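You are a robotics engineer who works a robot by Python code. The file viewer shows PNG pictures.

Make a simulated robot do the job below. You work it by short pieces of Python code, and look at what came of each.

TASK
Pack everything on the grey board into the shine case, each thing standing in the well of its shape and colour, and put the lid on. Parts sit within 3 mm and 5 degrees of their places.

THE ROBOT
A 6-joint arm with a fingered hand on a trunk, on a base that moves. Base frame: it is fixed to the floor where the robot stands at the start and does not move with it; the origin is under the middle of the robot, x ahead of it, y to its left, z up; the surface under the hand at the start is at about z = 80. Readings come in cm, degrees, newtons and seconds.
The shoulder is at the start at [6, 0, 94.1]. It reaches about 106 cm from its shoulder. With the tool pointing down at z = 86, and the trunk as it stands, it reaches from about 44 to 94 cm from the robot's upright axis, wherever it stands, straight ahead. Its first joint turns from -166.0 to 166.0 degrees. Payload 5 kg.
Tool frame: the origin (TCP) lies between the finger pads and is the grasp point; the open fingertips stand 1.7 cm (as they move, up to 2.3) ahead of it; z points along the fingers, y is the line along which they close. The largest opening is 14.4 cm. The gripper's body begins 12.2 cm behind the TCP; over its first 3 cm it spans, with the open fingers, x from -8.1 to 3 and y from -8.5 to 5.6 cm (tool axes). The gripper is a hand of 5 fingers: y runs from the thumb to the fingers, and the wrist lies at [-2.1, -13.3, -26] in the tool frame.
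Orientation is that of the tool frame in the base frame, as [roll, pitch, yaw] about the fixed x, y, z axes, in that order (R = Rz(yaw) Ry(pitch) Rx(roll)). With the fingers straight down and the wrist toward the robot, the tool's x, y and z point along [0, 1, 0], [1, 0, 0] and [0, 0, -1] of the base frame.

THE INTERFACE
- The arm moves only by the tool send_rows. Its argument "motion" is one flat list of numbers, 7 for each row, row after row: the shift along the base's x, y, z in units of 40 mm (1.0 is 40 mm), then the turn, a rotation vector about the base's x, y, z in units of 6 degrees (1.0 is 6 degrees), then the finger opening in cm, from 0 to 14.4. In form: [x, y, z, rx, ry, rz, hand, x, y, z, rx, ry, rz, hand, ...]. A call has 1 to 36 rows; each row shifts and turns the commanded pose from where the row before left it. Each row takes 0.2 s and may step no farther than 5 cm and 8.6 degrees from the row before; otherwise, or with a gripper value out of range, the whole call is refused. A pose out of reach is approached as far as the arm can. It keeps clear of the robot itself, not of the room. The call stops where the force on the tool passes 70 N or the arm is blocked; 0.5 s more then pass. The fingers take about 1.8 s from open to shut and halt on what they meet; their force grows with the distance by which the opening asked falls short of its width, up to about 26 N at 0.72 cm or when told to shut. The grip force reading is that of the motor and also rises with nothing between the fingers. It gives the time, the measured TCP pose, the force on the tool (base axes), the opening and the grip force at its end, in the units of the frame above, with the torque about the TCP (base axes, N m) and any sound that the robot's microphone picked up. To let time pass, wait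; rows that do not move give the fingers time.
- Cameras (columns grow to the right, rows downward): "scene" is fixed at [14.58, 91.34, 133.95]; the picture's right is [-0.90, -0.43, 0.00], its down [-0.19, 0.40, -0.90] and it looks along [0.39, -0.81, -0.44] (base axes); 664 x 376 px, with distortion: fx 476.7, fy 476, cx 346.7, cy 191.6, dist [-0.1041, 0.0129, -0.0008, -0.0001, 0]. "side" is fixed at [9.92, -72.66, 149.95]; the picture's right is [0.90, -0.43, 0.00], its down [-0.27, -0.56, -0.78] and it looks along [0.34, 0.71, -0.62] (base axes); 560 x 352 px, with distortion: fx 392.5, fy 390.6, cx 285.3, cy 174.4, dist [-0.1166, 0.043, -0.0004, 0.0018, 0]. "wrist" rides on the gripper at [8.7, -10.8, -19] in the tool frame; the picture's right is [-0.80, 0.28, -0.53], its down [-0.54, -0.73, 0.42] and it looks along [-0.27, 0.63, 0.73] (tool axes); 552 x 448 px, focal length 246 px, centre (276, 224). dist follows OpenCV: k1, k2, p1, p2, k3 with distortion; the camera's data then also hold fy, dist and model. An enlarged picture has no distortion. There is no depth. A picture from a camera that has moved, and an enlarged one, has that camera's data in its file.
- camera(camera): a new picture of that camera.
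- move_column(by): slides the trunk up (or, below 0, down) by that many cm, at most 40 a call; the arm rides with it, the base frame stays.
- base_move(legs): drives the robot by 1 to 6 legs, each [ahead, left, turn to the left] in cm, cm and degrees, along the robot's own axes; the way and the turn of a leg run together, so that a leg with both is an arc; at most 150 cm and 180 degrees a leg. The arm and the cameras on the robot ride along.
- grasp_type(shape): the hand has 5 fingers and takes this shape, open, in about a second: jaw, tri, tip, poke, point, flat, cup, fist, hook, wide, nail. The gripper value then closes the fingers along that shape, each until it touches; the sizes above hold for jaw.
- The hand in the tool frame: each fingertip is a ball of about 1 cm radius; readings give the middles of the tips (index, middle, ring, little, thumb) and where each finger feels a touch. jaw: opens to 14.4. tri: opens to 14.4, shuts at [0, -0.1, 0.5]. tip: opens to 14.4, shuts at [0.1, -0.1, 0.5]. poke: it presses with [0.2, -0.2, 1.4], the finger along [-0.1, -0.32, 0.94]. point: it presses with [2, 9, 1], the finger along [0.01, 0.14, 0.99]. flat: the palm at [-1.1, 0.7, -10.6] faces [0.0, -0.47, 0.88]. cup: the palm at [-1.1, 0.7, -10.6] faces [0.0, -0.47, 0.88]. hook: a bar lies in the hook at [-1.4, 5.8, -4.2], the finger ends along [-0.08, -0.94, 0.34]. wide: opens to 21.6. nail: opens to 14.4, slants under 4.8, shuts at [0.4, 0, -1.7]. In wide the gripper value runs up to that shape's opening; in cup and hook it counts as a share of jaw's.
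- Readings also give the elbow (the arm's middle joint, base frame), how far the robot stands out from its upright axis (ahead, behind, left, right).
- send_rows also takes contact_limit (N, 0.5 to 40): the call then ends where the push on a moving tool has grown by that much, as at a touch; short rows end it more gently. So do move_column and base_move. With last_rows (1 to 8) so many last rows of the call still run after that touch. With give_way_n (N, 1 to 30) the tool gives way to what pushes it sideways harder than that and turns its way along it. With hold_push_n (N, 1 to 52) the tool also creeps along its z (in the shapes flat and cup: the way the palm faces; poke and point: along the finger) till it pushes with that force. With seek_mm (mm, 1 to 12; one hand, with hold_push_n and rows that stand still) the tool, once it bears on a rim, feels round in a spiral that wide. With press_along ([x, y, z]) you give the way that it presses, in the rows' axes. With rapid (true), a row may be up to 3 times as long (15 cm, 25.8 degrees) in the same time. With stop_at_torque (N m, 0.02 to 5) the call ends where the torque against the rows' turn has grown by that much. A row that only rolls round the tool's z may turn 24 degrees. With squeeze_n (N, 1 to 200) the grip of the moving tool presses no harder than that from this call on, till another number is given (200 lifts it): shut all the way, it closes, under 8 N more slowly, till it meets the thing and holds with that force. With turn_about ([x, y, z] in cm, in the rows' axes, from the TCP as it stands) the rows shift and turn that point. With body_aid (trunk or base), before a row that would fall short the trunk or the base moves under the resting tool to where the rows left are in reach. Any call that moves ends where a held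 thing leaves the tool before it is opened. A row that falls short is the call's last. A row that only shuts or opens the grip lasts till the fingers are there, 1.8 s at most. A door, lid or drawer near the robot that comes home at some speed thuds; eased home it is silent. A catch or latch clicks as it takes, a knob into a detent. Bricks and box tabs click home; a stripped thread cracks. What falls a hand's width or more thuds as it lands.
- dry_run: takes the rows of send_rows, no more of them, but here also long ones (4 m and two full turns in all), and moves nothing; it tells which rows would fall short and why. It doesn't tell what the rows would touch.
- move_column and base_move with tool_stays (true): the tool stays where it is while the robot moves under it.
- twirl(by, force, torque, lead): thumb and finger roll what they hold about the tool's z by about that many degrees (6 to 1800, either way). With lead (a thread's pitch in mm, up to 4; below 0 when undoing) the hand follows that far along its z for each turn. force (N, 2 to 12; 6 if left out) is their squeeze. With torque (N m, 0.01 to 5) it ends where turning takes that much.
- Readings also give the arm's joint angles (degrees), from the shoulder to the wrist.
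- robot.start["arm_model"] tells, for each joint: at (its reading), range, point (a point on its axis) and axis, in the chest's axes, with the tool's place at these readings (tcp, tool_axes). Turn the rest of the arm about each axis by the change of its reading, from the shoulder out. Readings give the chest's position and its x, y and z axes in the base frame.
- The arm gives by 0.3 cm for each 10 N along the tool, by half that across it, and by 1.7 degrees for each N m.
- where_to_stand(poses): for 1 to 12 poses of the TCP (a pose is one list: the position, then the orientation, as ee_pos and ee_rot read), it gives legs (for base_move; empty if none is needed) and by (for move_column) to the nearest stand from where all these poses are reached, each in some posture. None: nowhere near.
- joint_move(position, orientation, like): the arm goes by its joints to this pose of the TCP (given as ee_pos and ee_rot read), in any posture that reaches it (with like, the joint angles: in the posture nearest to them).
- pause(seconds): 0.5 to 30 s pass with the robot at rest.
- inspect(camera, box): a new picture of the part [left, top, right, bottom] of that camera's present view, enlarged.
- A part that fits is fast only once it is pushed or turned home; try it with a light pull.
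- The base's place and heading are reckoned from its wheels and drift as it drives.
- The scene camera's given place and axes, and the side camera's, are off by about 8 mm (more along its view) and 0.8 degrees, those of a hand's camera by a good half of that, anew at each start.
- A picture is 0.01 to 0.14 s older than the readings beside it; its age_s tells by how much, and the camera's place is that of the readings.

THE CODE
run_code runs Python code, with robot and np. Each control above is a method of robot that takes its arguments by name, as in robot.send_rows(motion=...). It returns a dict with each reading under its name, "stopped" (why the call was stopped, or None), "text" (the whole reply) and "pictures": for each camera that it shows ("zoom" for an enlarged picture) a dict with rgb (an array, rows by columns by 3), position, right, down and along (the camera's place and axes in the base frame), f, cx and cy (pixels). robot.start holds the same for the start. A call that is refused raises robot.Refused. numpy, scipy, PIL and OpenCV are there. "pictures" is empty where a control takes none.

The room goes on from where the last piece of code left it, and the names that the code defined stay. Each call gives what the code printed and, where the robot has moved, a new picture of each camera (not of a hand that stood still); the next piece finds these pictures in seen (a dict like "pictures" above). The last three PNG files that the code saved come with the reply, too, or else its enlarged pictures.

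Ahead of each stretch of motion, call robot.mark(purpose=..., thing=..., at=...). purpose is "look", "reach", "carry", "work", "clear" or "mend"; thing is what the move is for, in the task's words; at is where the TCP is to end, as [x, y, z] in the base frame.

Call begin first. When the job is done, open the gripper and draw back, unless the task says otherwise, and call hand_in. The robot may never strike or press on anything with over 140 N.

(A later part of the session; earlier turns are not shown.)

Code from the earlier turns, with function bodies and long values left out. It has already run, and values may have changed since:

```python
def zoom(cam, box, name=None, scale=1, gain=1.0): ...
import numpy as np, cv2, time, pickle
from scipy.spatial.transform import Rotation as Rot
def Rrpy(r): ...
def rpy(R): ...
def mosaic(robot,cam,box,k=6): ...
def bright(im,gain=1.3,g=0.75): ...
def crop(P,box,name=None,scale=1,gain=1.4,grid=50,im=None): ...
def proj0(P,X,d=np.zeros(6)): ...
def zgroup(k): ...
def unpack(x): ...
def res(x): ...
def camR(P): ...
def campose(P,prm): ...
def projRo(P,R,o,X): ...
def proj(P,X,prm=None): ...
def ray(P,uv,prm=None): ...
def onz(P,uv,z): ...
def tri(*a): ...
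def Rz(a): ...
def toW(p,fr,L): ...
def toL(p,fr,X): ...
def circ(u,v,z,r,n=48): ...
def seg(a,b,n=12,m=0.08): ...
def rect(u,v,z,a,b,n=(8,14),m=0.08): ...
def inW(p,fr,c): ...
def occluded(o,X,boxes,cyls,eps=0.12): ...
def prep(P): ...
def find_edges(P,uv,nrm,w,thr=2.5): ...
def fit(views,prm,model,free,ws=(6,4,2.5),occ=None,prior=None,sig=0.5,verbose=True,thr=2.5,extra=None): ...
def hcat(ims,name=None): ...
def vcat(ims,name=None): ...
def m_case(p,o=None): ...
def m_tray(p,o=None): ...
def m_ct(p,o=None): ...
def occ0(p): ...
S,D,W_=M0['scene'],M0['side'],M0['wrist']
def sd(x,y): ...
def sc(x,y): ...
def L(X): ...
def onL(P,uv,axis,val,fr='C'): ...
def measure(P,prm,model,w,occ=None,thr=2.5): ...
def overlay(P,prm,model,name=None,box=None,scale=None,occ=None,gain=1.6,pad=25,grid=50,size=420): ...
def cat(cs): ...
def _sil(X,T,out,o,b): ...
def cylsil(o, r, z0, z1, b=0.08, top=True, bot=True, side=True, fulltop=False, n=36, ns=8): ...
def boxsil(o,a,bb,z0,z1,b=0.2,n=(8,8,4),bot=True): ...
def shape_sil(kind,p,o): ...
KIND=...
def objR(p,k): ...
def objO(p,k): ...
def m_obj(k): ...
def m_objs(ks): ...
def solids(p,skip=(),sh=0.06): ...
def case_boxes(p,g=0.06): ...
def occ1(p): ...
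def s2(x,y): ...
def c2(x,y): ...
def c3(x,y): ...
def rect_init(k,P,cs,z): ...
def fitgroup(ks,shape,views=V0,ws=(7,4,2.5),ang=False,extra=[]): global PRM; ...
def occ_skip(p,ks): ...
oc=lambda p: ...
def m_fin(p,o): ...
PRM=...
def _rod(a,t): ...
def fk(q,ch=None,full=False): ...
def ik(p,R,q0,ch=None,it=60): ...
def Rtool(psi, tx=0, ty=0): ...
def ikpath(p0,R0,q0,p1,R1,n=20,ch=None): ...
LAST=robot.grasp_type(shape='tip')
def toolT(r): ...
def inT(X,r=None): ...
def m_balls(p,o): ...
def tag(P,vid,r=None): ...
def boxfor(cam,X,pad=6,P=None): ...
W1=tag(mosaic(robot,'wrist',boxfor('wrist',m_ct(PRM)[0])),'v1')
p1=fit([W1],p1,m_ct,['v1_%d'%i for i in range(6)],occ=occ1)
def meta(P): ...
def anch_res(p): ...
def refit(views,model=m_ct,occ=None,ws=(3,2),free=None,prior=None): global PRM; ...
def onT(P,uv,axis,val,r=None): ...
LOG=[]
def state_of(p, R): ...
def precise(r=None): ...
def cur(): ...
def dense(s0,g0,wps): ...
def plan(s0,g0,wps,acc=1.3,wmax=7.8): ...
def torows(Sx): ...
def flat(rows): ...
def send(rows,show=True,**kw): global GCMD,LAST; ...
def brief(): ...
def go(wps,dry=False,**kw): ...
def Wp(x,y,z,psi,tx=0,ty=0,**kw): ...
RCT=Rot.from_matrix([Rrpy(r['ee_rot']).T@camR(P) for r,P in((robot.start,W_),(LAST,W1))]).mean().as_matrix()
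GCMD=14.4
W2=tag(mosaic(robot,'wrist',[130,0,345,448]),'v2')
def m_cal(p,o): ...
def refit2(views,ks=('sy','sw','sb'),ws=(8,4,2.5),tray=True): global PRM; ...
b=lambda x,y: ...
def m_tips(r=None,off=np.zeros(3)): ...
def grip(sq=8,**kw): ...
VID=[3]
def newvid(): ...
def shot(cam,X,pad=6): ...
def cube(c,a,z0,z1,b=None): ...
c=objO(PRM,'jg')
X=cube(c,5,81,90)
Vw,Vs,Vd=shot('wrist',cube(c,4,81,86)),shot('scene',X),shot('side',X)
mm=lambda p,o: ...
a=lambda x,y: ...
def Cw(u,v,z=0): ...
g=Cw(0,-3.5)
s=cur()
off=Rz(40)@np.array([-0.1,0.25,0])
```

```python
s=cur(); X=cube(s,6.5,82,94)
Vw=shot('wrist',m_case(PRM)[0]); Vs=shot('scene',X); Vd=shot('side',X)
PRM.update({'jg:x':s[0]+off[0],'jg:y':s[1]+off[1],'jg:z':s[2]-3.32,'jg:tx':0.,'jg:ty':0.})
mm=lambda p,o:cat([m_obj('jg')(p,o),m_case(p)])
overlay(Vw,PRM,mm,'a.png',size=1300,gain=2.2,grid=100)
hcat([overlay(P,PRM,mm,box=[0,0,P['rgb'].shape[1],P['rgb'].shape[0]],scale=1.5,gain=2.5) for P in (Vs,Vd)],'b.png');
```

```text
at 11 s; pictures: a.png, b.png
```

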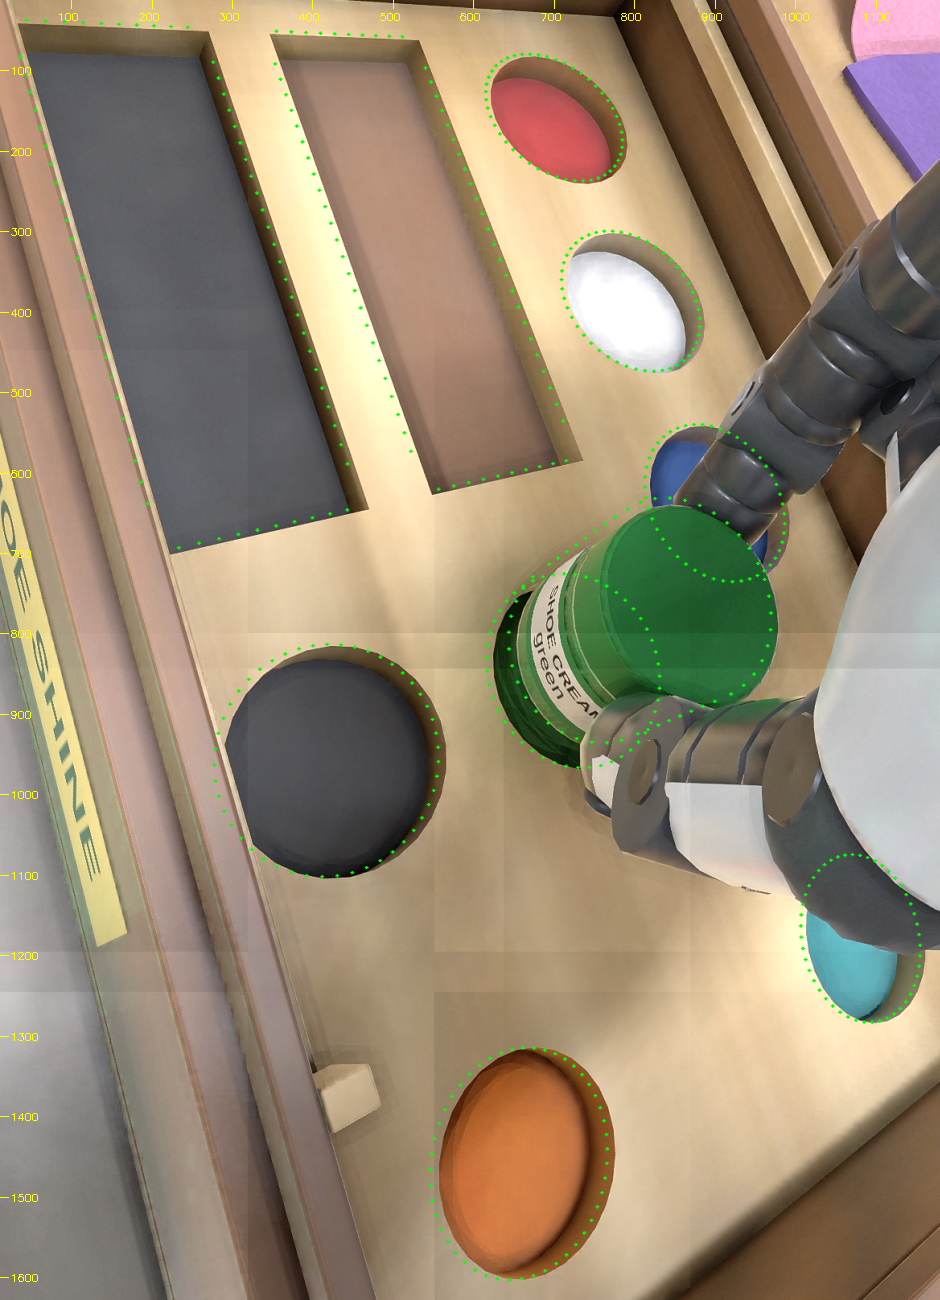

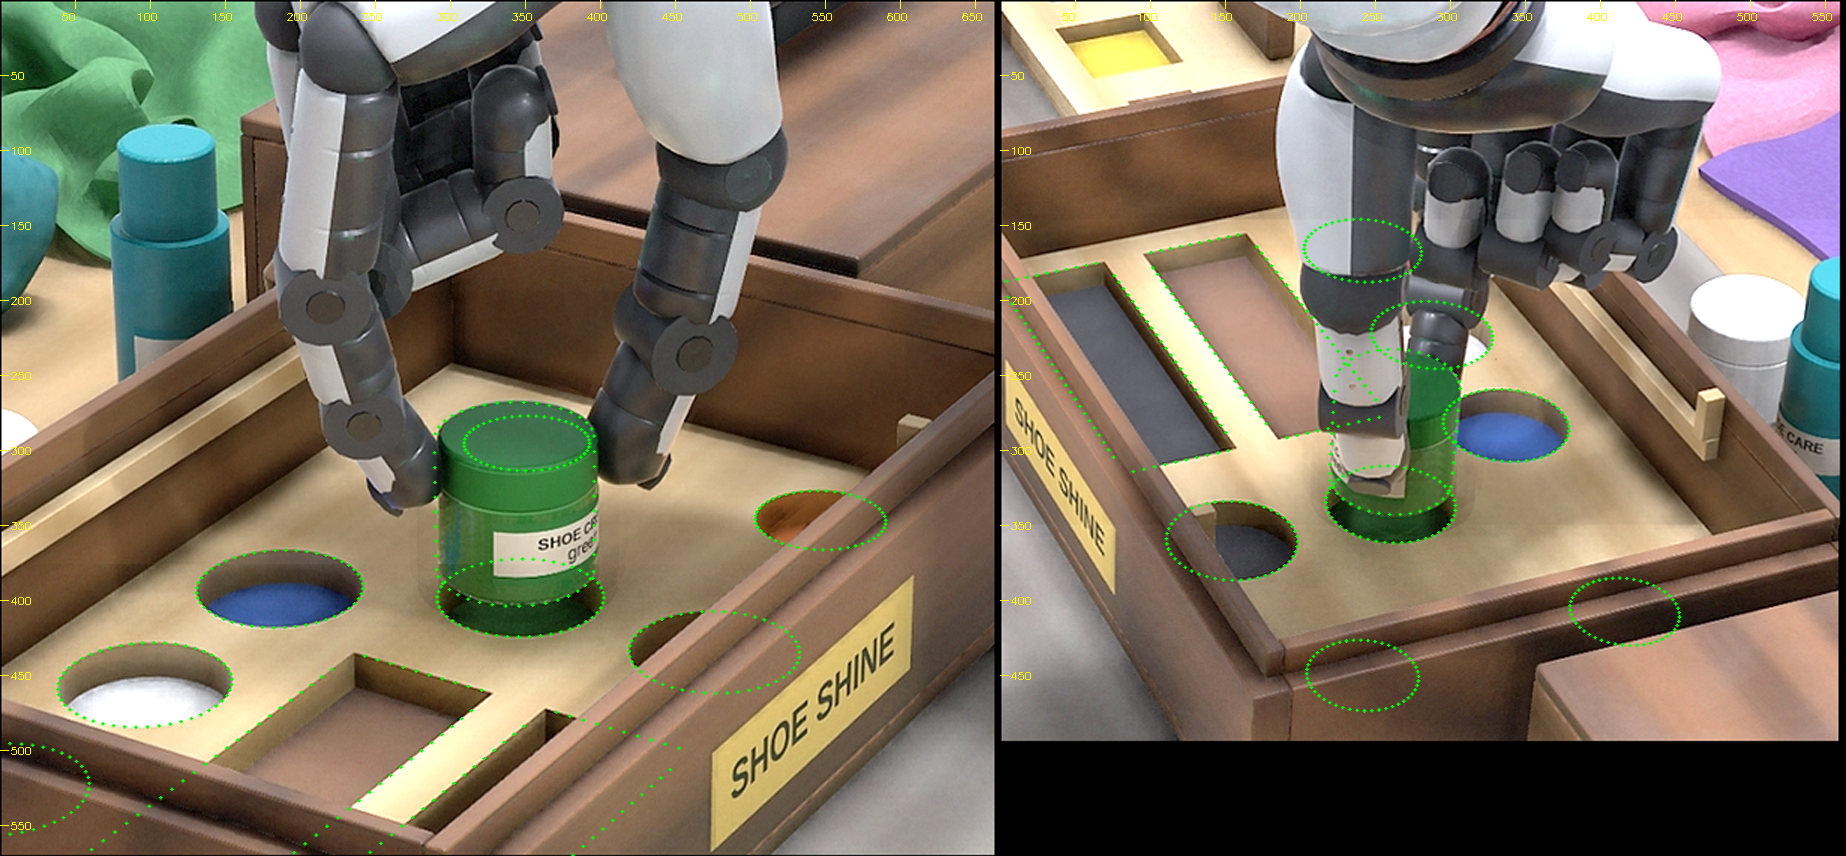

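```python
a=lambda x,y:(Vs,(x/1.5,y/1.5)); b=lambda x,y:(Vd,((x-1001)/1.5,y/1.5))
for nm,(P,uv),x in [('index tip',a(410,474),0),('index DIP',a(363,427),1.1),('index PIP',a(325,307),1.3),('index MCP',a(346,44),0.8),('thumb tip',a(632,448),0),('thumb IP',a(695,355),1.2),('thumb MCP',a(748,182),1.2),
   ('mid DIP',a(522,216),-0.3),('mid PIP',a(375,281),-0.4),('little DIP',b(1596,248),-6.6),('little PIP',b(1657,251),-7.0)]:
    print(nm,onT(P,uv,0,x))
lib6=r'''
def hand_caps(g):
    # capsules (a,b,r) in the tool frame for shape tip, opening g
    I=lambda v:float(np.interp(g,[0,3.7,5.65,14.3],v))
    iy=g/2+0.98; ty=-(g/2+1.15)
    it=np.array([0,iy,0.5]); tt=np.array([0,ty,0.3])
    dip=it+np.array([0.05,I([1.85,1.45,1.2,-0.6]),I([-1.2,-1.75,-1.9,-2.1])]); pip=it+np.array([0.2,I([3.7,2.45,1.7,-1.5]),I([-4.1,-5.0,-5.3,-5.5])]); mcp=np.array([0.6,4.1,-11.3])
    ip=tt+np.array([0,I([-2.2,-1.7,-1.35,0.9]),I([-2.1,-2.55,-2.75,-3.0])]); tm=tt+np.array([0,I([-4.3,-3.0,-2.1,2.4]),I([-6.2,-6.9,-7.3,-7.6])]); cmc=np.array([0.3,-3.6,-14.0])
    C=[(it,dip,0.98),(dip,pip,1.08),(pip,mcp,1.25),(tt,ip,1.08),(ip,tm,1.3),(tm,cmc,1.55),(tm*0.55+cmc*0.45+np.array([0.6,0,0]),cmc+np.array([0.4,0,0.8]),2.3)]
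    C+=[(dip+np.array([-0.45,0,0]),dip+np.array([0.45,0,0]),1.0),(ip+np.array([-0.4,0,0]),ip+np.array([0.4,0,0]),1.25)]
    dz=I([-1.6,-0.85,-0.5,0.1]); d2=I([-0.8,-0.4,-0.25,0])
    for x,p_,d_,t_ in [(-1.4,(4.8,-4.3),(0.9,-4.2),(-0.5,-6.3)),(-3.8,(4.2,-5.2),(0.4,-5.3),(-0.95,-7.6)),(-5.9,(2.9,-6.1),(-0.3,-6.2),(-1.2,-7.9))]:
        P_=np.array([x,p_[0],p_[1]+d2]); D_=np.array([x,d_[0],d_[1]+dz]); T_=np.array([x+0.3,t_[0],t_[1]+dz*1.7])
        C+=[(P_,D_,1.15),(D_,T_,1.05),(P_,np.array([x-0.2,p_[0]-0.9,-11.8+0.25*x]),1.25)]
    for x in(0.5,-2.3,-5.4): C.append((np.array([x,3.3,-12.6+0.2*x]),np.array([x*0.6-0.8,-5.5,-18.5]),2.4))
    C.append((np.array([-2.1,-7,-19.5]),np.array([-2.1,-13.3,-26]),5.0))
    C.append((np.array([8.7,-10.8,-19.])+3.0*np.array([0.27,-0.63,-0.73]),np.array([3,-13,-26.]),2.8))
    return C
def hand_pts(g,step=0.35):
    P=[];R=[];N=[]
    for i,(a,b,r) in enumerate(hand_caps(g)):
        n=max(2,int(np.linalg.norm(b-a)/(step*r))+1); t=np.linspace(0,1,n)[:,None]; P.append(a+(b-a)*t); R+=[r]*n; N+=[i]*n
    return np.vstack(P),np.array(R),np.array(N)
def hand_occ(o,X,p,R,g,grow=0.12,last=-1):
    HP,HR,HN=hand_pts(g,0.5); k=HN<HN.max(); HP=HP[k]@R.T+p; HR=HR[k]+grow
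    D=X-o; Ln=np.linalg.norm(D,axis=1); D=D/Ln[:,None]; t=(HP-o)@D.T
    d2=((HP-o)**2).sum(1)[:,None]-t*t
    return ((d2<(HR**2)[:,None])&(t<Ln[None]+0.3)&(t>0)).any(0)
_occl0=occluded if '_occl0' not in globals() else _occl0
def occluded(o,X,boxes,cyls,hand=None,eps=0.12):
    r=_occl0(o,X,boxes,cyls,eps)
    if hand is not None: r|=hand_occ(o,X,*hand)
    return r
def handnow(r=None):
    r=LAST if r is None else r; p,R=toolT(r); ft=r['fingertips']
    return p,R,ft[0][1]-ft[4][1]-2.13
def fin_box(p): return (np.array([p['Tx'],p['Ty'],p['Tz']]),p['Ta'],(-0.65,-3.55,0),(0.65,3.55,3.45))
def tray_box(p): return (np.array([p['Tx'],p['Ty'],p['Tz']]),p['Ta'],(-8.85,-10.95,-1.2),(8.85,10.95,-0.08))
def occ_now(skip=(),hand=True,sh=0.1):
    h=handnow() if hand else None
    def f(p):
        B,C=solids(p,skip=skip,sh=sh); return B+case_boxes(p)+[fin_box(p),tray_box(p)],C,h
    return f
def viewpose(P,model=None,ws=(14,7,3),sd=(0.15,0.2)):
    global PRM
    v=P['vid']; fr=[v+'_%d'%i for i in range(6)]
    for k in fr: PRM.setdefault(k,0.)
    PRM=fit([P],PRM,model or m_case,fr,ws=ws,occ=occ_now(sh=-0.15),prior={k:(0,sd[i//3]) for i,k in enumerate(fr)})
    print('  view corr',[round(PRM[k],3) for k in fr])
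def fitobj(k,views,ws=(10,6,3,2),tilt=True,z=True,ang=None,thr=2.0,tsd=3.0,zsd=0.5):
    global PRM
    ang=(KIND[k] in('eraser','sponge','brush','lid')) if ang is None else ang
    fr=[k+':x',k+':y']+([k+':z'] if z else [])+([k+':a'] if ang else [])+([k+':tx',k+':ty'] if tilt else [])
    if z: PRM.setdefault(k+':z',PRM['zb'])
    for q in fr: PRM.setdefault(q,0.)
    pr={k+':tx':(0,tsd),k+':ty':(0,tsd)}
    if z: pr[k+':z']=(PRM[k+':z'],zsd)
    PRM=fit(views,PRM,m_obj(k),fr,ws=ws,occ=occ_now(skip=[k]),prior=pr,thr=thr)
    print('  ',{q:(round(PRM[q],3),round(float(PRM['_sd'][q]),3)) for q in fr})
def showobj(k,views,name,extra=None,size=560,pad=60,gain=2.3):
    mm=m_obj(k) if extra is None else (lambda p,o:cat([m_obj(k)(p,o),extra(p,o)]))
    ims=[]
    for P in views:
        R,o=campose(P,PRM); uv=projRo(P,R,o,m_obj(k)(PRM,o)[0]); H,W=P['rgb'].shape[:2]
        box=[max(0,uv[:,0].min()-pad),max(0,uv[:,1].min()-pad),min(W,uv[:,0].max()+pad),min(H,uv[:,1].max()+pad)]
        ims.append(overlay(P,PRM,mm,box=box,occ=occ_now(skip=[k]),size=size,gain=gain))
    hcat(ims,name)
def draw_hand(P,name=None,scale=1.5):
    p,R,g=handnow(); HP,HR,HN=hand_pts(g,0.8); X=HP@R.T+p; Rc,o=campose(P,PRM); uv=projRo(P,Rc,o,X); d=(X-o)@Rc[:,2]
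    c=crop(P,[0,0,P['rgb'].shape[1],P['rgb'].shape[0]],None,scale,2.3,0); m=np.zeros(c.shape[:2],np.uint8)
    for u,r,dd in zip(uv,HR,d):
        if dd>3: cv2.circle(m,(int(u[0]*scale),int(u[1]*scale)),int(r*P['f']/dd*scale),1,-1)
    cs,_=cv2.findContours(m,cv2.RETR_LIST,cv2.CHAIN_APPROX_NONE); cv2.drawContours(c,cs,-1,(255,60,0),1)
    return c
'''
open('lib6.py','w').write(lib6); exec(lib6)
viewpose(Vw)
fitobj('jg',[Vw,Vs,Vd]); print('jar in case frame',L(objO(PRM,'jg')),'in tool',inT(objO(PRM,'jg')))
showobj('jg',[Vw,Vs,Vd],'a.png',m_case)
hcat([draw_hand(Vs),draw_hand(Vd)],'b.png');
```

```text
index tip [0.   2.5  0.44]
index DIP [ 1.1   3.86 -1.5 ]
index PIP [ 1.3   4.75 -4.86]
index MCP [  0.8    4.01 -11.28]
thumb tip [ 0.   -3.17  0.35]
thumb IP [ 1.2  -4.44 -2.61]
thumb MCP [ 1.2  -5.7  -7.07]
mid DIP [-0.3  -0.43 -6.07]
mid PIP [-0.4   3.21 -4.67]
little DIP [-6.6  -3.82 -9.59]
little PIP [-7.    1.88 -6.3 ]
fit: [('v5', 320, 0.27)]
  view corr [-0.14, 0.092, 0.025, -0.033, 0.022, -0.04]
fit: [('v5', 35, 0.61), ('scene', 41, 0.28), ('side', 32, 0.49)]
   {'jg:x': (58.503, 0.006), 'jg:y': (4.626, 0.006), 'jg:z': (83.53, 0.004), 'jg:tx': (-0.189, 0.137), 'jg:ty': (-0.534, 0.195)}
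jar in case frame [ 0.02 -3.4   0.84] in tool [ 0.17 -0.19  3.33]
at 11 s; pictures: a.png, b.png
```

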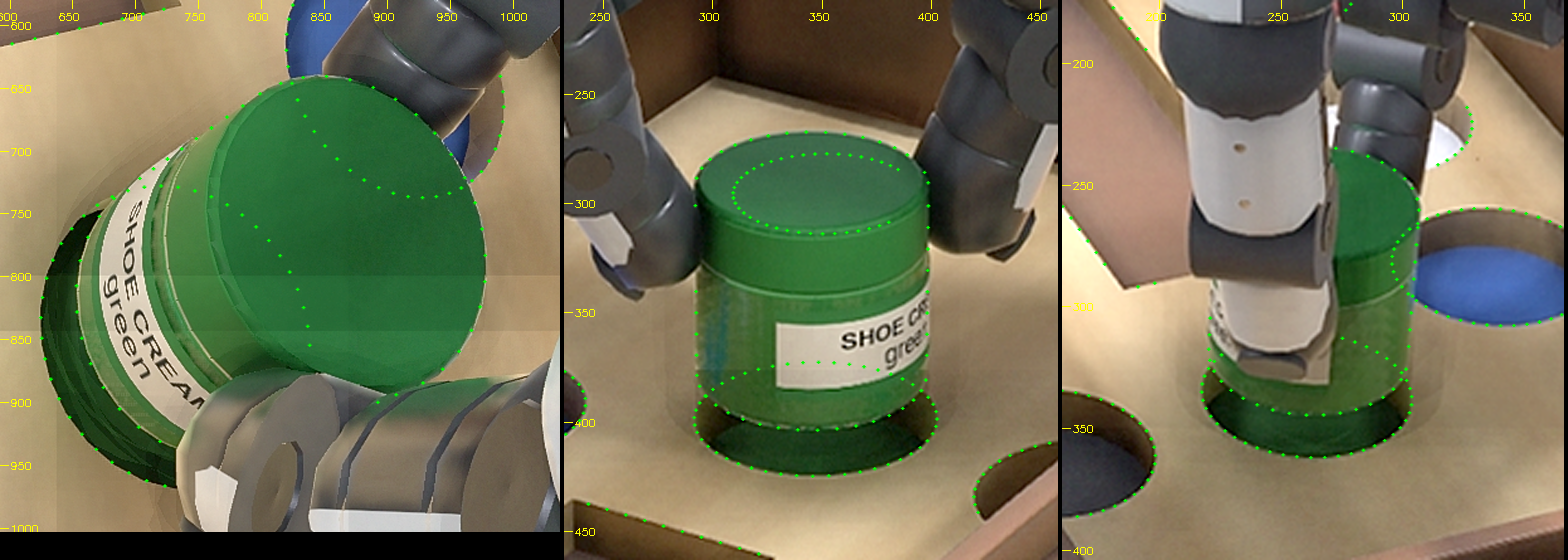

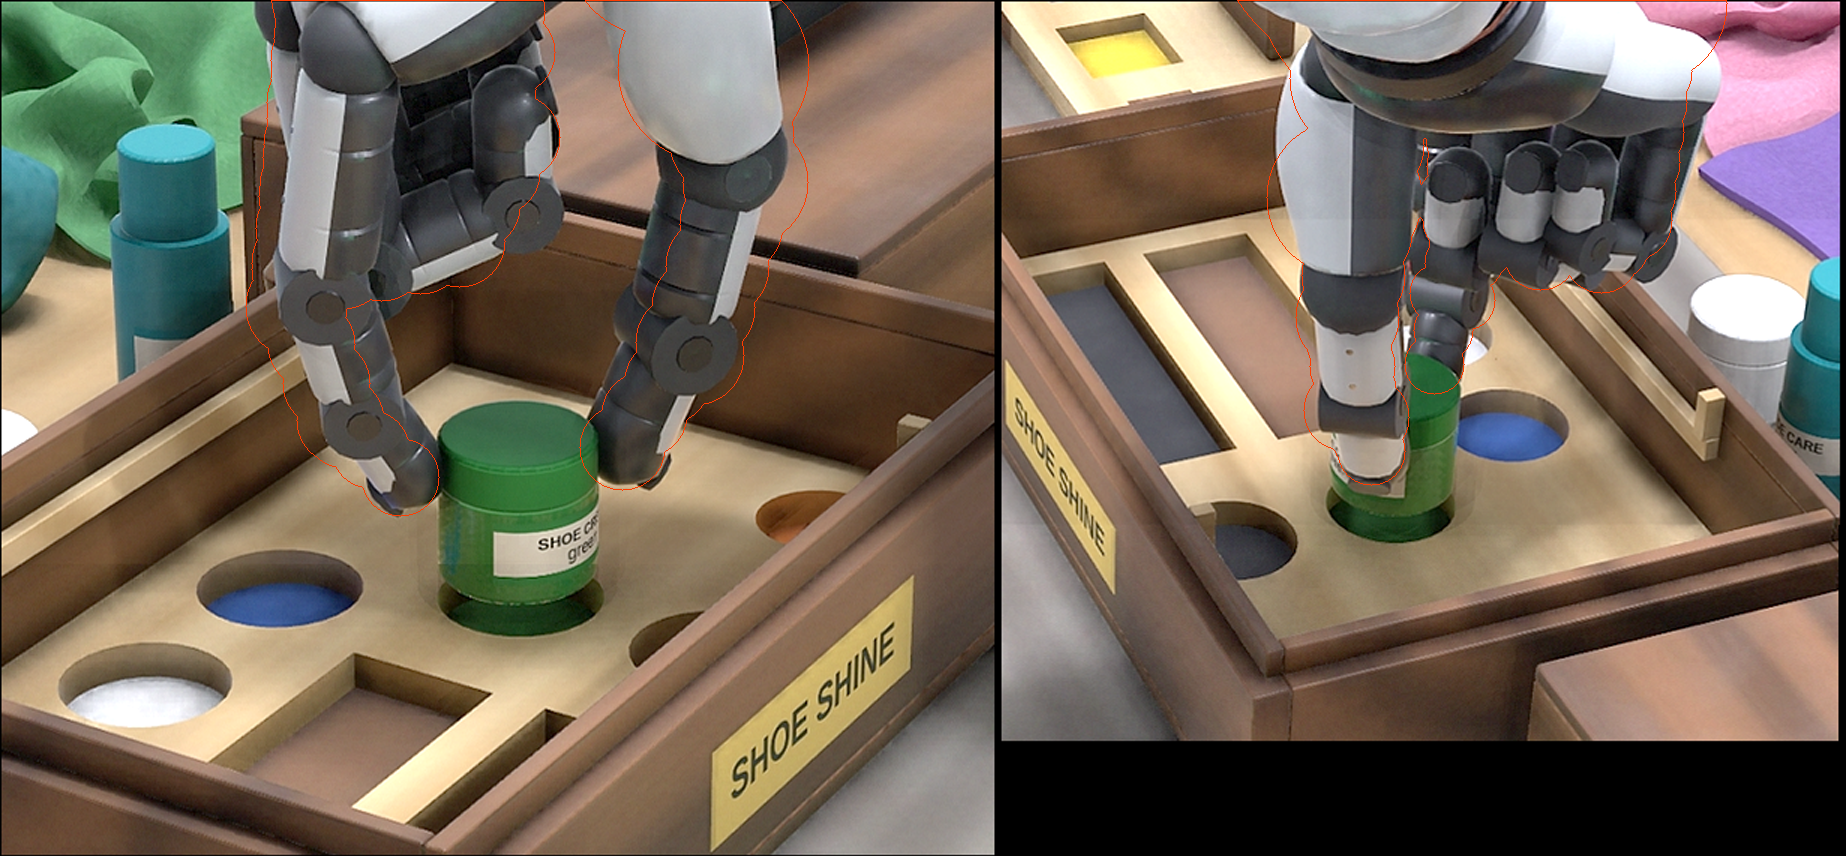

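```python
lib7=r'''
def hand_caps(g):
    I=lambda v:float(np.interp(g,[0,3.5,5.65,14.3],v))
    iy=g/2+0.86; ty=-(g/2+1.27)
    it=np.array([0,iy,0.52]); tt=np.array([0,ty,0.33])
    dip=it+np.array([0.05,I([1.6,1.27,1.1,-0.6]),I([-1.6,-1.95,-2.0,-2.15])]); pip=it+np.array([0.2,I([3.1,2.1,1.6,-1.5]),I([-4.7,-5.3,-5.4,-5.5])]); mcp=np.array([0.6,4.1,-11.3])
    ip=tt+np.array([0,I([-1.7,-1.35,-1.2,0.9]),I([-2.6,-2.9,-2.9,-3.0])]); tm=tt+np.array([0,I([-3.6,-2.6,-2.0,2.4]),I([-6.8,-7.4,-7.4,-7.6])]); cmc=np.array([0.3,-3.4,-14.0])
    C=[(it,dip,0.9),(dip,pip,1.02),(pip,mcp,1.25),(tt,ip,1.02),(ip,tm,1.25),(tm,cmc,1.55),(tm*0.55+cmc*0.45+np.array([0.6,0.2,0]),cmc+np.array([0.4,0,0.8]),2.2)]
    C+=[(dip+np.array([-0.3,0,0]),dip+np.array([0.3,0,0]),0.98),(ip+np.array([-0.3,0,0]),ip+np.array([0.3,0,0]),1.22)]
    dz=I([-2.3,-1.6,-0.5,0.1]); d2=I([-0.6,-0.35,-0.2,0]); dy=I([-1.8,-1.2,-0.3,0])
    for x,p_,d_,t_ in [(-1.4,(4.8,-4.3),(0.9,-4.2),(-0.5,-6.3)),(-3.8,(4.2,-5.2),(0.4,-5.3),(-0.95,-7.6)),(-6.0,(2.9,-6.1),(-0.3,-6.2),(-1.2,-7.9))]:
        P_=np.array([x,p_[0]+dy,p_[1]+d2]); D_=np.array([x,d_[0]+dy,d_[1]+dz]); T_=np.array([x+0.3,t_[0],t_[1]+dz])
        C+=[(P_,D_,1.15),(D_,T_,1.05),(P_,np.array([x-0.3,p_[0]-0.9,-11.8+0.25*x]),1.25)]
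    for x in(0.5,-2.3,-5.8): C.append((np.array([x,3.3,-12.6+0.2*x]),np.array([x*0.6-0.8,-5.5,-18.5]),2.4))
    C.append((np.array([-2.1,-7,-19.5]),np.array([-2.1,-13.3,-26]),5.0))
    C.append((np.array([8.7,-10.8,-19.])+3.0*np.array([0.27,-0.63,-0.73]),np.array([3,-13,-26.]),2.8))
    return C
def lower(d,h,depth,rv=(0,0,0),about=None,lim=3,end=0.0,**kw):
    # d: lateral correction (base xy), h: height of the thing's foot over the rim, depth: well depth
    zs=[]; z=h
    while z>0.3:
        z=max(0.22,z-0.4); zs.append(z)
    n1=max(1,len(zs))
    if not zs: zs=[z]
    while z>-0.15 and z>-depth+end: z=max(-depth+end,z-0.12); zs.append(z)
    while z>-depth+end+0.25: z=max(-depth+end+0.2,z-0.25); zs.append(z)
    while z>-depth+end+1e-6: z=max(-depth+end,z-0.1); zs.append(z)
    rows=np.zeros((len(zs),7)); rows[:,2]=np.diff(np.r_[h,zs])/4; rows[:,6]=GCMD
    rows[:n1,0]=d[0]/4/n1; rows[:n1,1]=d[1]/4/n1; rows[:n1,3:6]=np.array(rv)/6/n1
    s0=cur()
    if about is not None: kw['turn_about']=[float(x) for x in about]
    send(rows,contact_limit=lim,**kw); s1=cur(); print('  moved',(s1-s0).round(2),'foot at',round(h+s1[2]-s0[2],2))
'''
open('lib7.py','w').write(lib7); exec(lib7)
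o=objO(PRM,'jg'); g=Cw(0,-3.5)
lower((g-o)[:2],o[2]-g[2],1.0)
```

```text
ee_pos: [58.77, 4.37, 85.1] | wrist_force: [0.6, 0.4, -0.7] | ft_torque: [0.0, -0.02, 0.01] | opening: 3.31 | gripper_force: 8.3 | touch: [[0.13, 1.91, 0.6], -, -, -, [0.15, -2.11, 0.31]] | joints allow a turn about the tool's z of: [20.0, -80.0] | tips [-0.02, 2.6, 0.59] [-0.02, -3.06, 0.37] | q [7.8, 5.0, 0.0, 116.1, 31.2, 47.4, -89.2] | chest z 94.06
  moved [ 0.01 -0.23 -1.76 -0.03  0.05  0.1 ] foot at -0.92
at 13 s; pictures: scene, wrist, side
```

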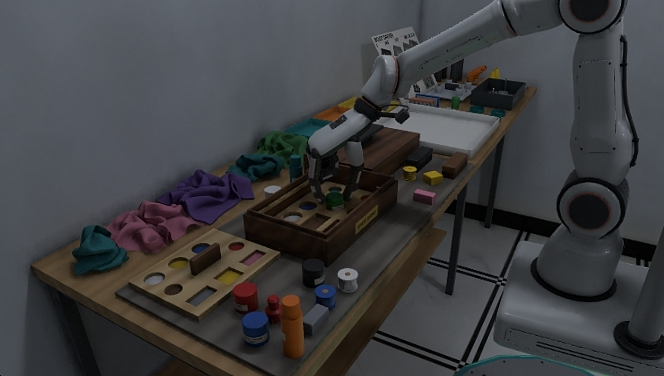

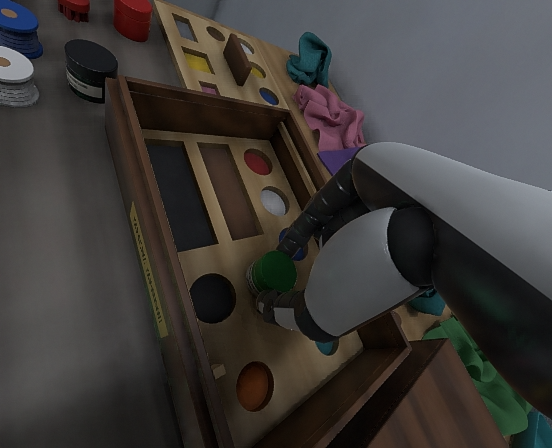

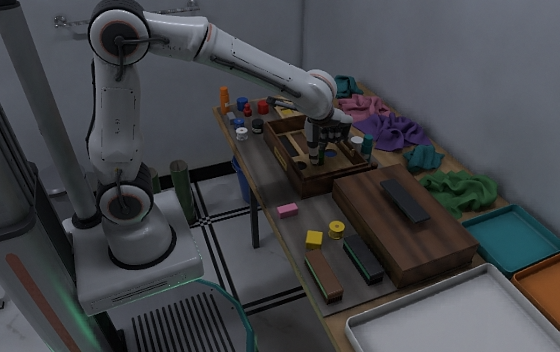

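```python
s=cur(); X=cube(s,3.5,81.5,86.5)
Vs=shot('scene',X); Vd=shot('side',X)
PRM['jg:z']-=1.76; PRM['jg:y']-=0.15
fitobj('jg',[Vs,Vd]); print(L(objO(PRM,'jg')))
showobj('jg',[Vs,Vd],'a.png',m_case)
lib8=r'''
def env(p,skip=(),extra_b=(),extra_c=()):
    B=[];C=[]
    for k,kind in KIND.items():
        if k in skip: continue
        g=lambda s:p[kind+'.'+s]; c=objO(p,k)
        if kind in('jar','spool'): C.append((k,c[0],c[1],c[2],c[2]+g('h'),g('r')+0.01))
        elif kind=='bottle': C+=[(k,c[0],c[1],c[2],c[2]+7.5,1.6),(k,c[0],c[1],c[2],c[2]+9.8,1.3)]
        elif kind=='dauber': C+=[(k,c[0],c[1],c[2],c[2]+2.2,1.5),(k,c[0],c[1],c[2],c[2]+4.4,1.0)]
        else: B.append((k,c,p[k+':a'],(-g('a')-0.03,-g('b')-0.05,0),(g('a')+0.03,g('b')+0.05,g('h'))))
        if kind=='lid': B.append((k,c,p[k+':a'],(-2.2,-7.5,6),(2.2,7.5,9.6)))
    for i,b in enumerate(case_boxes(p,0)): B.append(('wall' if i<8 else 'ledge',)+b)
    oc=np.array([p['Cx'],p['Cy'],p['Cz']])
    B.append(('plate',oc,p['Ca'],(-9,-14.6,-1.6),(9,14.6,0)))
    B.append(('board',oc,p['Ca'],(-19.5,-200,-6),(42,49,-1.6)))
    B.append(('cloth',oc,p['Ca'],(21,-45,-6),(42,49,4.5)))
    B.append(('wtray',oc,p['Ca'],(-19,-100,-6),(20,-52.0,1.0)))
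    B.append(('backwall',oc,p['Ca'],(40,-200,-100),(60,200,200)))
    if 'T' not in skip: B+=[('fin',)+fin_box(p),('tray',np.array([p['Tx'],p['Ty'],p['Tz']]),p['Ta'],(-8.88,-11,-1.2),(8.88,11,0))]
    B+=list(extra_b); C+=list(extra_c)
    E=dict(bn=[b[0] for b in B],bo=np.array([b[1] for b in B]),bR=np.array([Rz(b[2]) for b in B]),bc=np.array([(np.array(b[3])+np.array(b[4]))/2 for b in B]),bh=np.array([(np.array(b[4])-np.array(b[3]))/2 for b in B]),cn=[c[0] for c in C],cc=np.array([c[1:] for c in C]))
    return E
def sdf(E,X):
    q=np.abs(np.einsum('bnj,bjk->bnk',X[None]-E['bo'][:,None],E['bR'])-E['bc'][:,None])-E['bh'][:,None]
    db=np.linalg.norm(np.maximum(q,0),axis=2)+np.minimum(q.max(2),0)
    c=E['cc']; dr=np.hypot(X[None,:,0]-c[:,0,None],X[None,:,1]-c[:,1,None])-c[:,4,None]; dz=np.maximum(c[:,2,None]-X[None,:,2],X[None,:,2]-c[:,3,None])
    dc=np.hypot(np.maximum(dr,0),np.maximum(dz,0))+np.minimum(np.maximum(dr,dz),0)
    return np.vstack([db,dc]),E['bn']+E['cn']
CAPN=['i_dist','i_mid','i_prox','t_dist','t_prox','t_meta','thenar','DIP','IP']+[f+s for f in('m','r','l') for s in('_mid','_dist','_prox')]+['palm']*3+['wrist','camera']
_HC={}
def hp(g):
    k=round(g*20)
    if k not in _HC: _HC[k]=hand_pts(k/20,0.45)
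    return _HC[k]
def clear(E,s,g,ign=(),held=None):
    HP,HR,HN=hp(g); R=Rtool(*s[3:6]); D,nm=sdf(E,HP@R.T+s[:3]); D=D-HR[None]
    for i,n in enumerate(nm):
        if n in ign: D[i]=99
    i,j=np.unravel_index(D.argmin(),D.shape); best=(float(D[i,j]),nm[i],CAPN[HN[j]])
    if held is not None:
        D,nm=sdf(E,held@R.T+s[:3])
        for i,n in enumerate(nm):
            if n in ign or n in('plate','board','tray'): D[i]=99
        i,j=np.unravel_index(D.argmin(),D.shape)
        if D[i,j]<best[0]: best=(float(D[i,j]),nm[i],'held')
    return best
def clear_vert(E,s,g,ign=(),H=(0,0.5,1,1.5,2.2,3,4,5.5)):
    return min(clear(E,s+np.array([0,0,h,0,0,0]),g,ign) for h in H)
def check(wps,skip=(),held=None,g=None,s0=None,ign=()):
    s0=cur() if s0 is None else s0; pts,_=dense(s0,GCMD if g is None else g,wps); E=env(PRM,skip); out=[]
    q=np.array(LAST['joint angles'],float); worst=0; qs=[]
    for x in pts[::4].tolist()+[pts[-1].tolist()]:
        x=np.array(x); out.append((clear(E,x[:6],x[6] if g is None else g,ign,held),x[:4].round(1).tolist()))
        q,e,_=ik(x[:3],Rtool(*x[3:6]),q,np.array(LAST['chest position']),it=15); worst=max(worst,e); qs.append(q)
    seen_={}
    for c,x in out:
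        if c[0]<2.5 and (c[1] not in seen_ or c[0]<seen_[c[1]][0]): seen_[c[1]]=(round(c[0],2),c[2],x)
    qs=np.array(qs); print('  clear:',seen_,'| ik err %.4f'%worst,'end q',q.round(0),'min |j6| %.0f'%np.abs(qs[:,5]).min())
DEST=dict(jr=(5.5,10.8),jw=(5.5,5),jb=(5.5,-.8),jg=(0,-3.5),jk=(-5.6,-3.5),bt=(4.5,-11.2),bo=(-4.5,-11.2),Bb=(0,7.2),Bk=(-5.5,7.2))
def placed(p,ks):
    p=dict(p)
    for k in ks:
        X=toW(p,'C',[*DEST[k],-1])[0]; p[k+':x'],p[k+':y'],p[k+':z']=X; p[k+':a']=p['Ca']
    return p
def pinch_state(c,psi,tx=0,ty=0,dx=0,yc=-0.2):
    # c: the point midway between the two contact points; returns the TCP state
    R=Rtool(psi,tx,ty); return np.r_[np.array(c)-R@np.array([0,yc,0.45])+dx*Rtool(psi)[:,0],psi,tx,ty]
'''
open('lib8.py','w').write(lib8); exec(lib8)
def jar_scan(k,done,zc=3.2,ins=1.0,tys=(0,),txs=(0,),dxs=(0,),gopen=4.3,top=8):
    p=placed(PRM,done); E=env(p,skip=[k]); E0=E; out=[]
    cp=Cw(*DEST[k],-ins+zc); ck=objO(PRM,k)+np.array([0,0,zc])
    for ty in tys:
      for tx in txs:
        for dx in dxs:
          for psi in range(-130,135,4):
            s=pinch_state(cp,psi,tx,ty,dx); go_=gopen+6*(1/np.cos(np.radians(tx))-1)-(6-2*np.sqrt(9-dx*dx))
            out.append((clear_vert(E,s,go_,H=(0,0.7,1.4,2.4)),psi,tx,ty,dx))
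    out.sort(key=lambda x:-x[0][0]); 
    for o in out[:top]: print(k,round(o[0][0],2),o[0][1:],o[1:])
t=time.time()
jar_scan('jr',['jg','Bb','Bk','jk'],top=3); print(time.time()-t)
jar_scan('jr',['jg','Bb','Bk','jk'],tys=(-35,-20,20,35),top=6)
jar_scan('jr',['jg','Bb','Bk','jk'],txs=(-15,15),top=4)
jar_scan('jw',['jg','Bb','Bk','jk','jr'],top=4)
jar_scan('jb',['jg','Bb','Bk','jk','jr','jw'],top=4)
jar_scan('jk',['jg','Bb','Bk'],top=4)
```

```text
fit: [('scene', 32, 0.21), ('side', 26, 0.51)]
   {'jg:x': (58.402, 0.012), 'jg:y': (4.572, 0.017), 'jg:z': (81.761, 0.007), 'jg:tx': (-0.348, 0.446), 'jg:ty': (-0.213, 0.306)}
[-0.08 -3.46 -0.93]
jr -0.78 ('ledge', 'i_dist') (42, 0, 0, 0)
jr -0.87 ('wall', 'IP') (126, 0, 0, 0)
jr -0.89 ('wall', 'i_mid') (46, 0, 0, 0)
0.6938540935516357
jr -0.15 ('ledge', 't_dist') (126, 0, -35, 0)
jr -0.22 ('wall', 'IP') (-58, 0, 35, 0)
jr -0.24 ('ledge', 'DIP') (-54, 0, 35, 0)
jr -0.26 ('wall', 'DIP') (122, 0, -35, 0)
jr -0.32 ('ledge', 't_dist') (130, 0, -35, 0)
jr -0.33 ('wall', 'DIP') (126, 0, -20, 0)
jr -0.25 ('wall', 't_dist') (-126, 15, 0, 0)
jr -0.32 ('Bb', 'DIP') (-130, 15, 0, 0)
jr -0.33 ('Bb', 't_dist') (42, -15, 0, 0)
jr -0.37 ('wall', 't_dist') (-122, 15, 0, 0)
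jw 0.01 ('jr', 'i_dist') (110, 0, 0, 0)
jw -0.02 ('jr', 't_dist') (-118, 0, 0, 0)
jw -0.06 ('jr', 'i_dist') (62, 0, 0, 0)
jw -0.07 ('ledge', 'DIP') (-70, 0, 0, 0)
jb 0.01 ('jw', 'i_dist') (110, 0, 0, 0)
jb -0.02 ('jw', 't_dist') (-118, 0, 0, 0)
jb -0.06 ('jw', 'i_dist') (62, 0, 0, 0)
jb -0.07 ('ledge', 'DIP') (-70, 0, 0, 0)
jk 0.43 ('Bk', 't_dist') (-78, 0, 0, 0)
jk 0.37 ('Bk', 't_dist') (-82, 0, 0, 0)
jk 0.37 ('Bk', 't_dist') (-106, 0, 0, 0)
jk 0.34 ('ledge', 'DIP') (102, 0, 0, 0)
at 13 s; pictures: a.png
```

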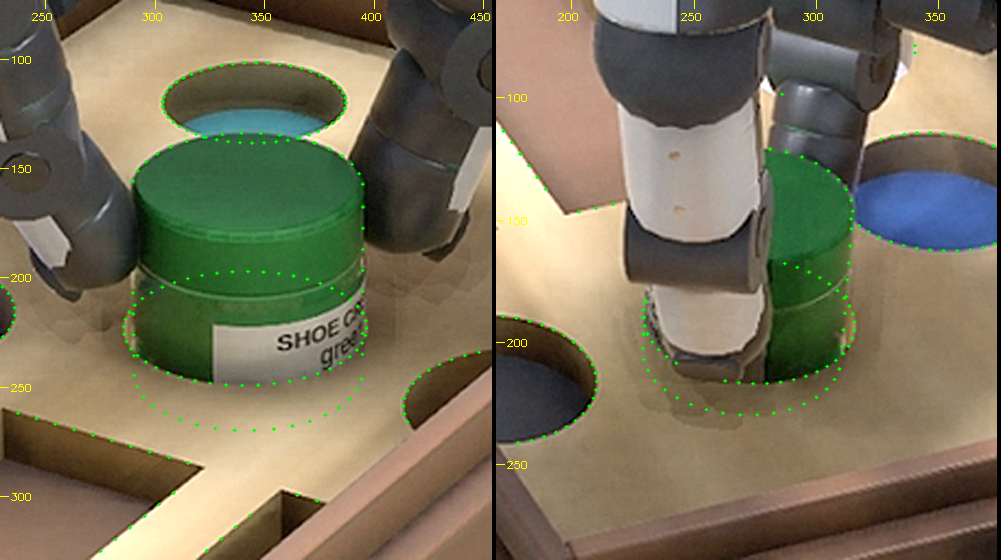

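```python
def truepose(P):
    e=np.array([PRM[P['vid']+'_%d'%i] for i in range(6)])
    return state_of(P['ee_pos']+e[:3],Rot.from_rotvec(np.radians(e[3:])).as_matrix()@camR(P)@RCT.T)
Vw0=Vw
Vw=shot('wrist',m_case(PRM)[0]); viewpose(Vw)
print(truepose(Vw0),truepose(Vw),truepose(Vw)-truepose(Vw0))
for r in LOG: 
    p,R=fk(r['joint angles'],np.array(r['chest position'])); print(r['ee_pos'],(p-r['ee_pos']).round(2),r['chest position'],r['chest axes'][2])
```

```text
fit: [('v6', 317, 0.3)]
  view corr [0.002, 0.134, 0.017, -0.046, -0.07, -0.017]
[58.62  4.69 86.88 39.76 -0.1   0.29] [58.77  4.5  85.12 39.75 -0.11  0.32] [ 0.15 -0.19 -1.77 -0.01 -0.02  0.03]
[49.04, -12.88, 88.58] [ 0.11 -0.02  0.03] [0.15, 0.05, 94.06] [0.0005, -0.0001, 1.0]
[49.21, -13.09, 84.44] [-0.01  0.04  0.09] [0.15, 0.05, 94.06] [0.0005, -0.0001, 1.0]
[49.12, -13.07, 84.41] [0.11 0.01 0.05] [0.15, 0.05, 94.06] [0.0006, -0.0001, 1.0]
[58.76, 4.6, 86.86] [ 0.07 -0.12  0.1 ] [0.18, 0.09, 94.05] [0.0008, 0.0004, 1.0]
[58.77, 4.37, 85.1] [-0.03  0.04  0.1 ] [0.18, 0.09, 94.06] [0.0009, 0.0004, 1.0]
at 13 s; pictures: 217_zoom.png, 218_zoom.png, 219_zoom.png
```

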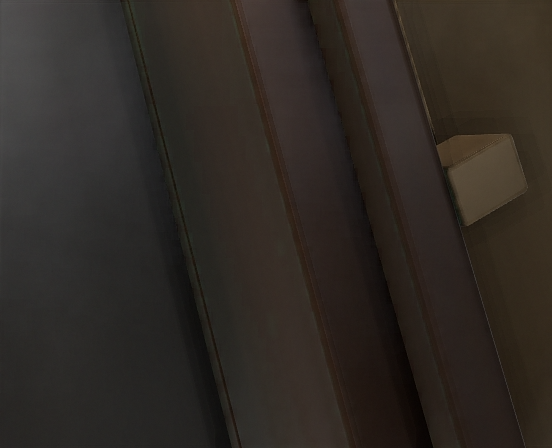

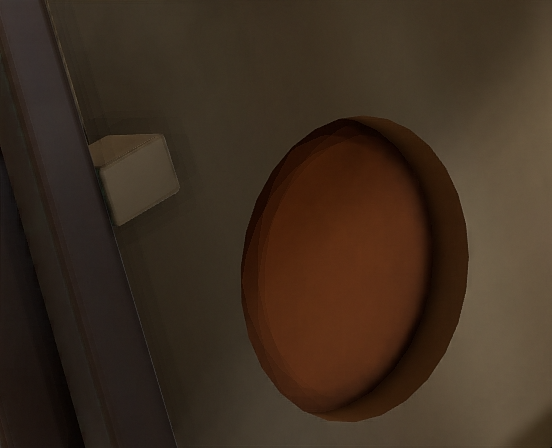

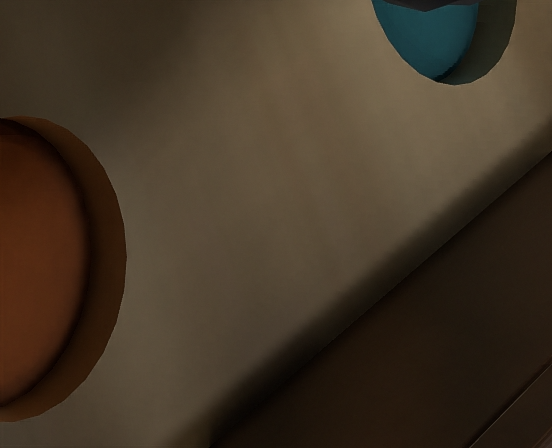

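```python
for P in (W_,W1,W2,Vw0,Vw):
    R=camR(P)@RCT.T
    print(P['vid'],P['position'],((P['position']-P['ee_pos'])@R).round(3),np.round(rpy(R),2),P['ee_rot'], 'true cam',campose(P,PRM)[1].round(3))
print(campose(Vw,PRM)[1]-campose(Vw0,PRM)[1], Vw['position']-Vw0['position'])
```

```text
v0 [ 42.75  14.82 126.34] [  8.9  -10.79 -19.05] [-179.89    0.02   89.88] [-179.9    0.    89.9] true cam [ 42.33  14.65 125.75]
v1 [ 42.7   14.85 126.33] [  8.86 -10.78 -19.05] [-179.91    0.08   89.82] [-179.9    0.1   89.8] true cam [ 42.29  14.7  125.8 ]
v2 [ 35.24 -13.24 107.57] [  8.64 -10.77 -18.99] [-179.97    0.04  130.31] [-179.9    0.   130.4] true cam [ 35.01 -13.61 107.09]
v5 [ 44.95   4.15 105.94] [  8.6  -10.85 -19.06] [179.87  -0.3  129.8 ] [179.8  -0.3 129.9] true cam [ 44.59   3.89 105.44]
v6 [ 44.76   4.03 104.19] [  8.83 -10.96 -19.05] [179.91  -0.4  129.77] [179.8  -0.3 129.8] true cam [ 44.52   3.81 103.65]
[-0.08 -0.08 -1.78] [-0.19 -0.12 -1.75]
at 13 s; pictures: none, as the robot has not moved
```

```python
CT=np.array([8.75,-10.82,-19.04])
def truepose(P):
    R,o=campose(P,PRM); d=np.array([PRM['wrist%d'%i] for i in range(6)])
    R0=R@Rot.from_rotvec(np.radians(d[3:])).as_matrix().T; o0=o-R0@d[:3]; Rt=R0@RCT.T
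    return state_of(o0-Rt@CT,Rt)
viewpose_bak=viewpose
for i in range(6): PRM['v1_%d'%i]=PRM['v0_%d'%i]+p1['v1_%d'%i]
cum={'v0':(0,0,0),'v1':(0,0,0),'v2':(-4.48,-18.87,-18.68),'v5':(5.17,-1.41,-20.37),'v6':(5.14,-1.51,-22.21)}
for P in (W_,W1,W2,Vw0,Vw):
    t=truepose(P); print(P['vid'],t.round(3),'true-cum',(t[:3]-cum[P['vid']]).round(2),'read-cum',(P['ee_pos']-cum[P['vid']]).round(2))
```

```text
v0 [ 53.52   6.03 107.23  -0.08   0.09  -0.03] true-cum [ 53.52   6.03 107.23] read-cum [ 53.49   5.89 107.27]
v1 [ 53.47   6.03 107.23  -0.16   0.07  -0.09] true-cum [ 53.47   6.02 107.23] read-cum [ 53.42   5.93 107.28]
v2 [ 49.14 -12.93  88.58  40.27   0.04  -0.03] true-cum [ 53.62   5.95 107.26] read-cum [ 53.52   5.99 107.26]
v5 [58.69  4.55 86.9  39.76 -0.1   0.29] true-cum [ 53.52   5.96 107.27] read-cum [ 53.59   6.01 107.23]
v6 [58.61  4.48 85.12 39.75 -0.11  0.32] true-cum [ 53.47   5.99 107.33] read-cum [ 53.63   5.88 107.31]
at 13 s; pictures: none, as the robot has not moved
```

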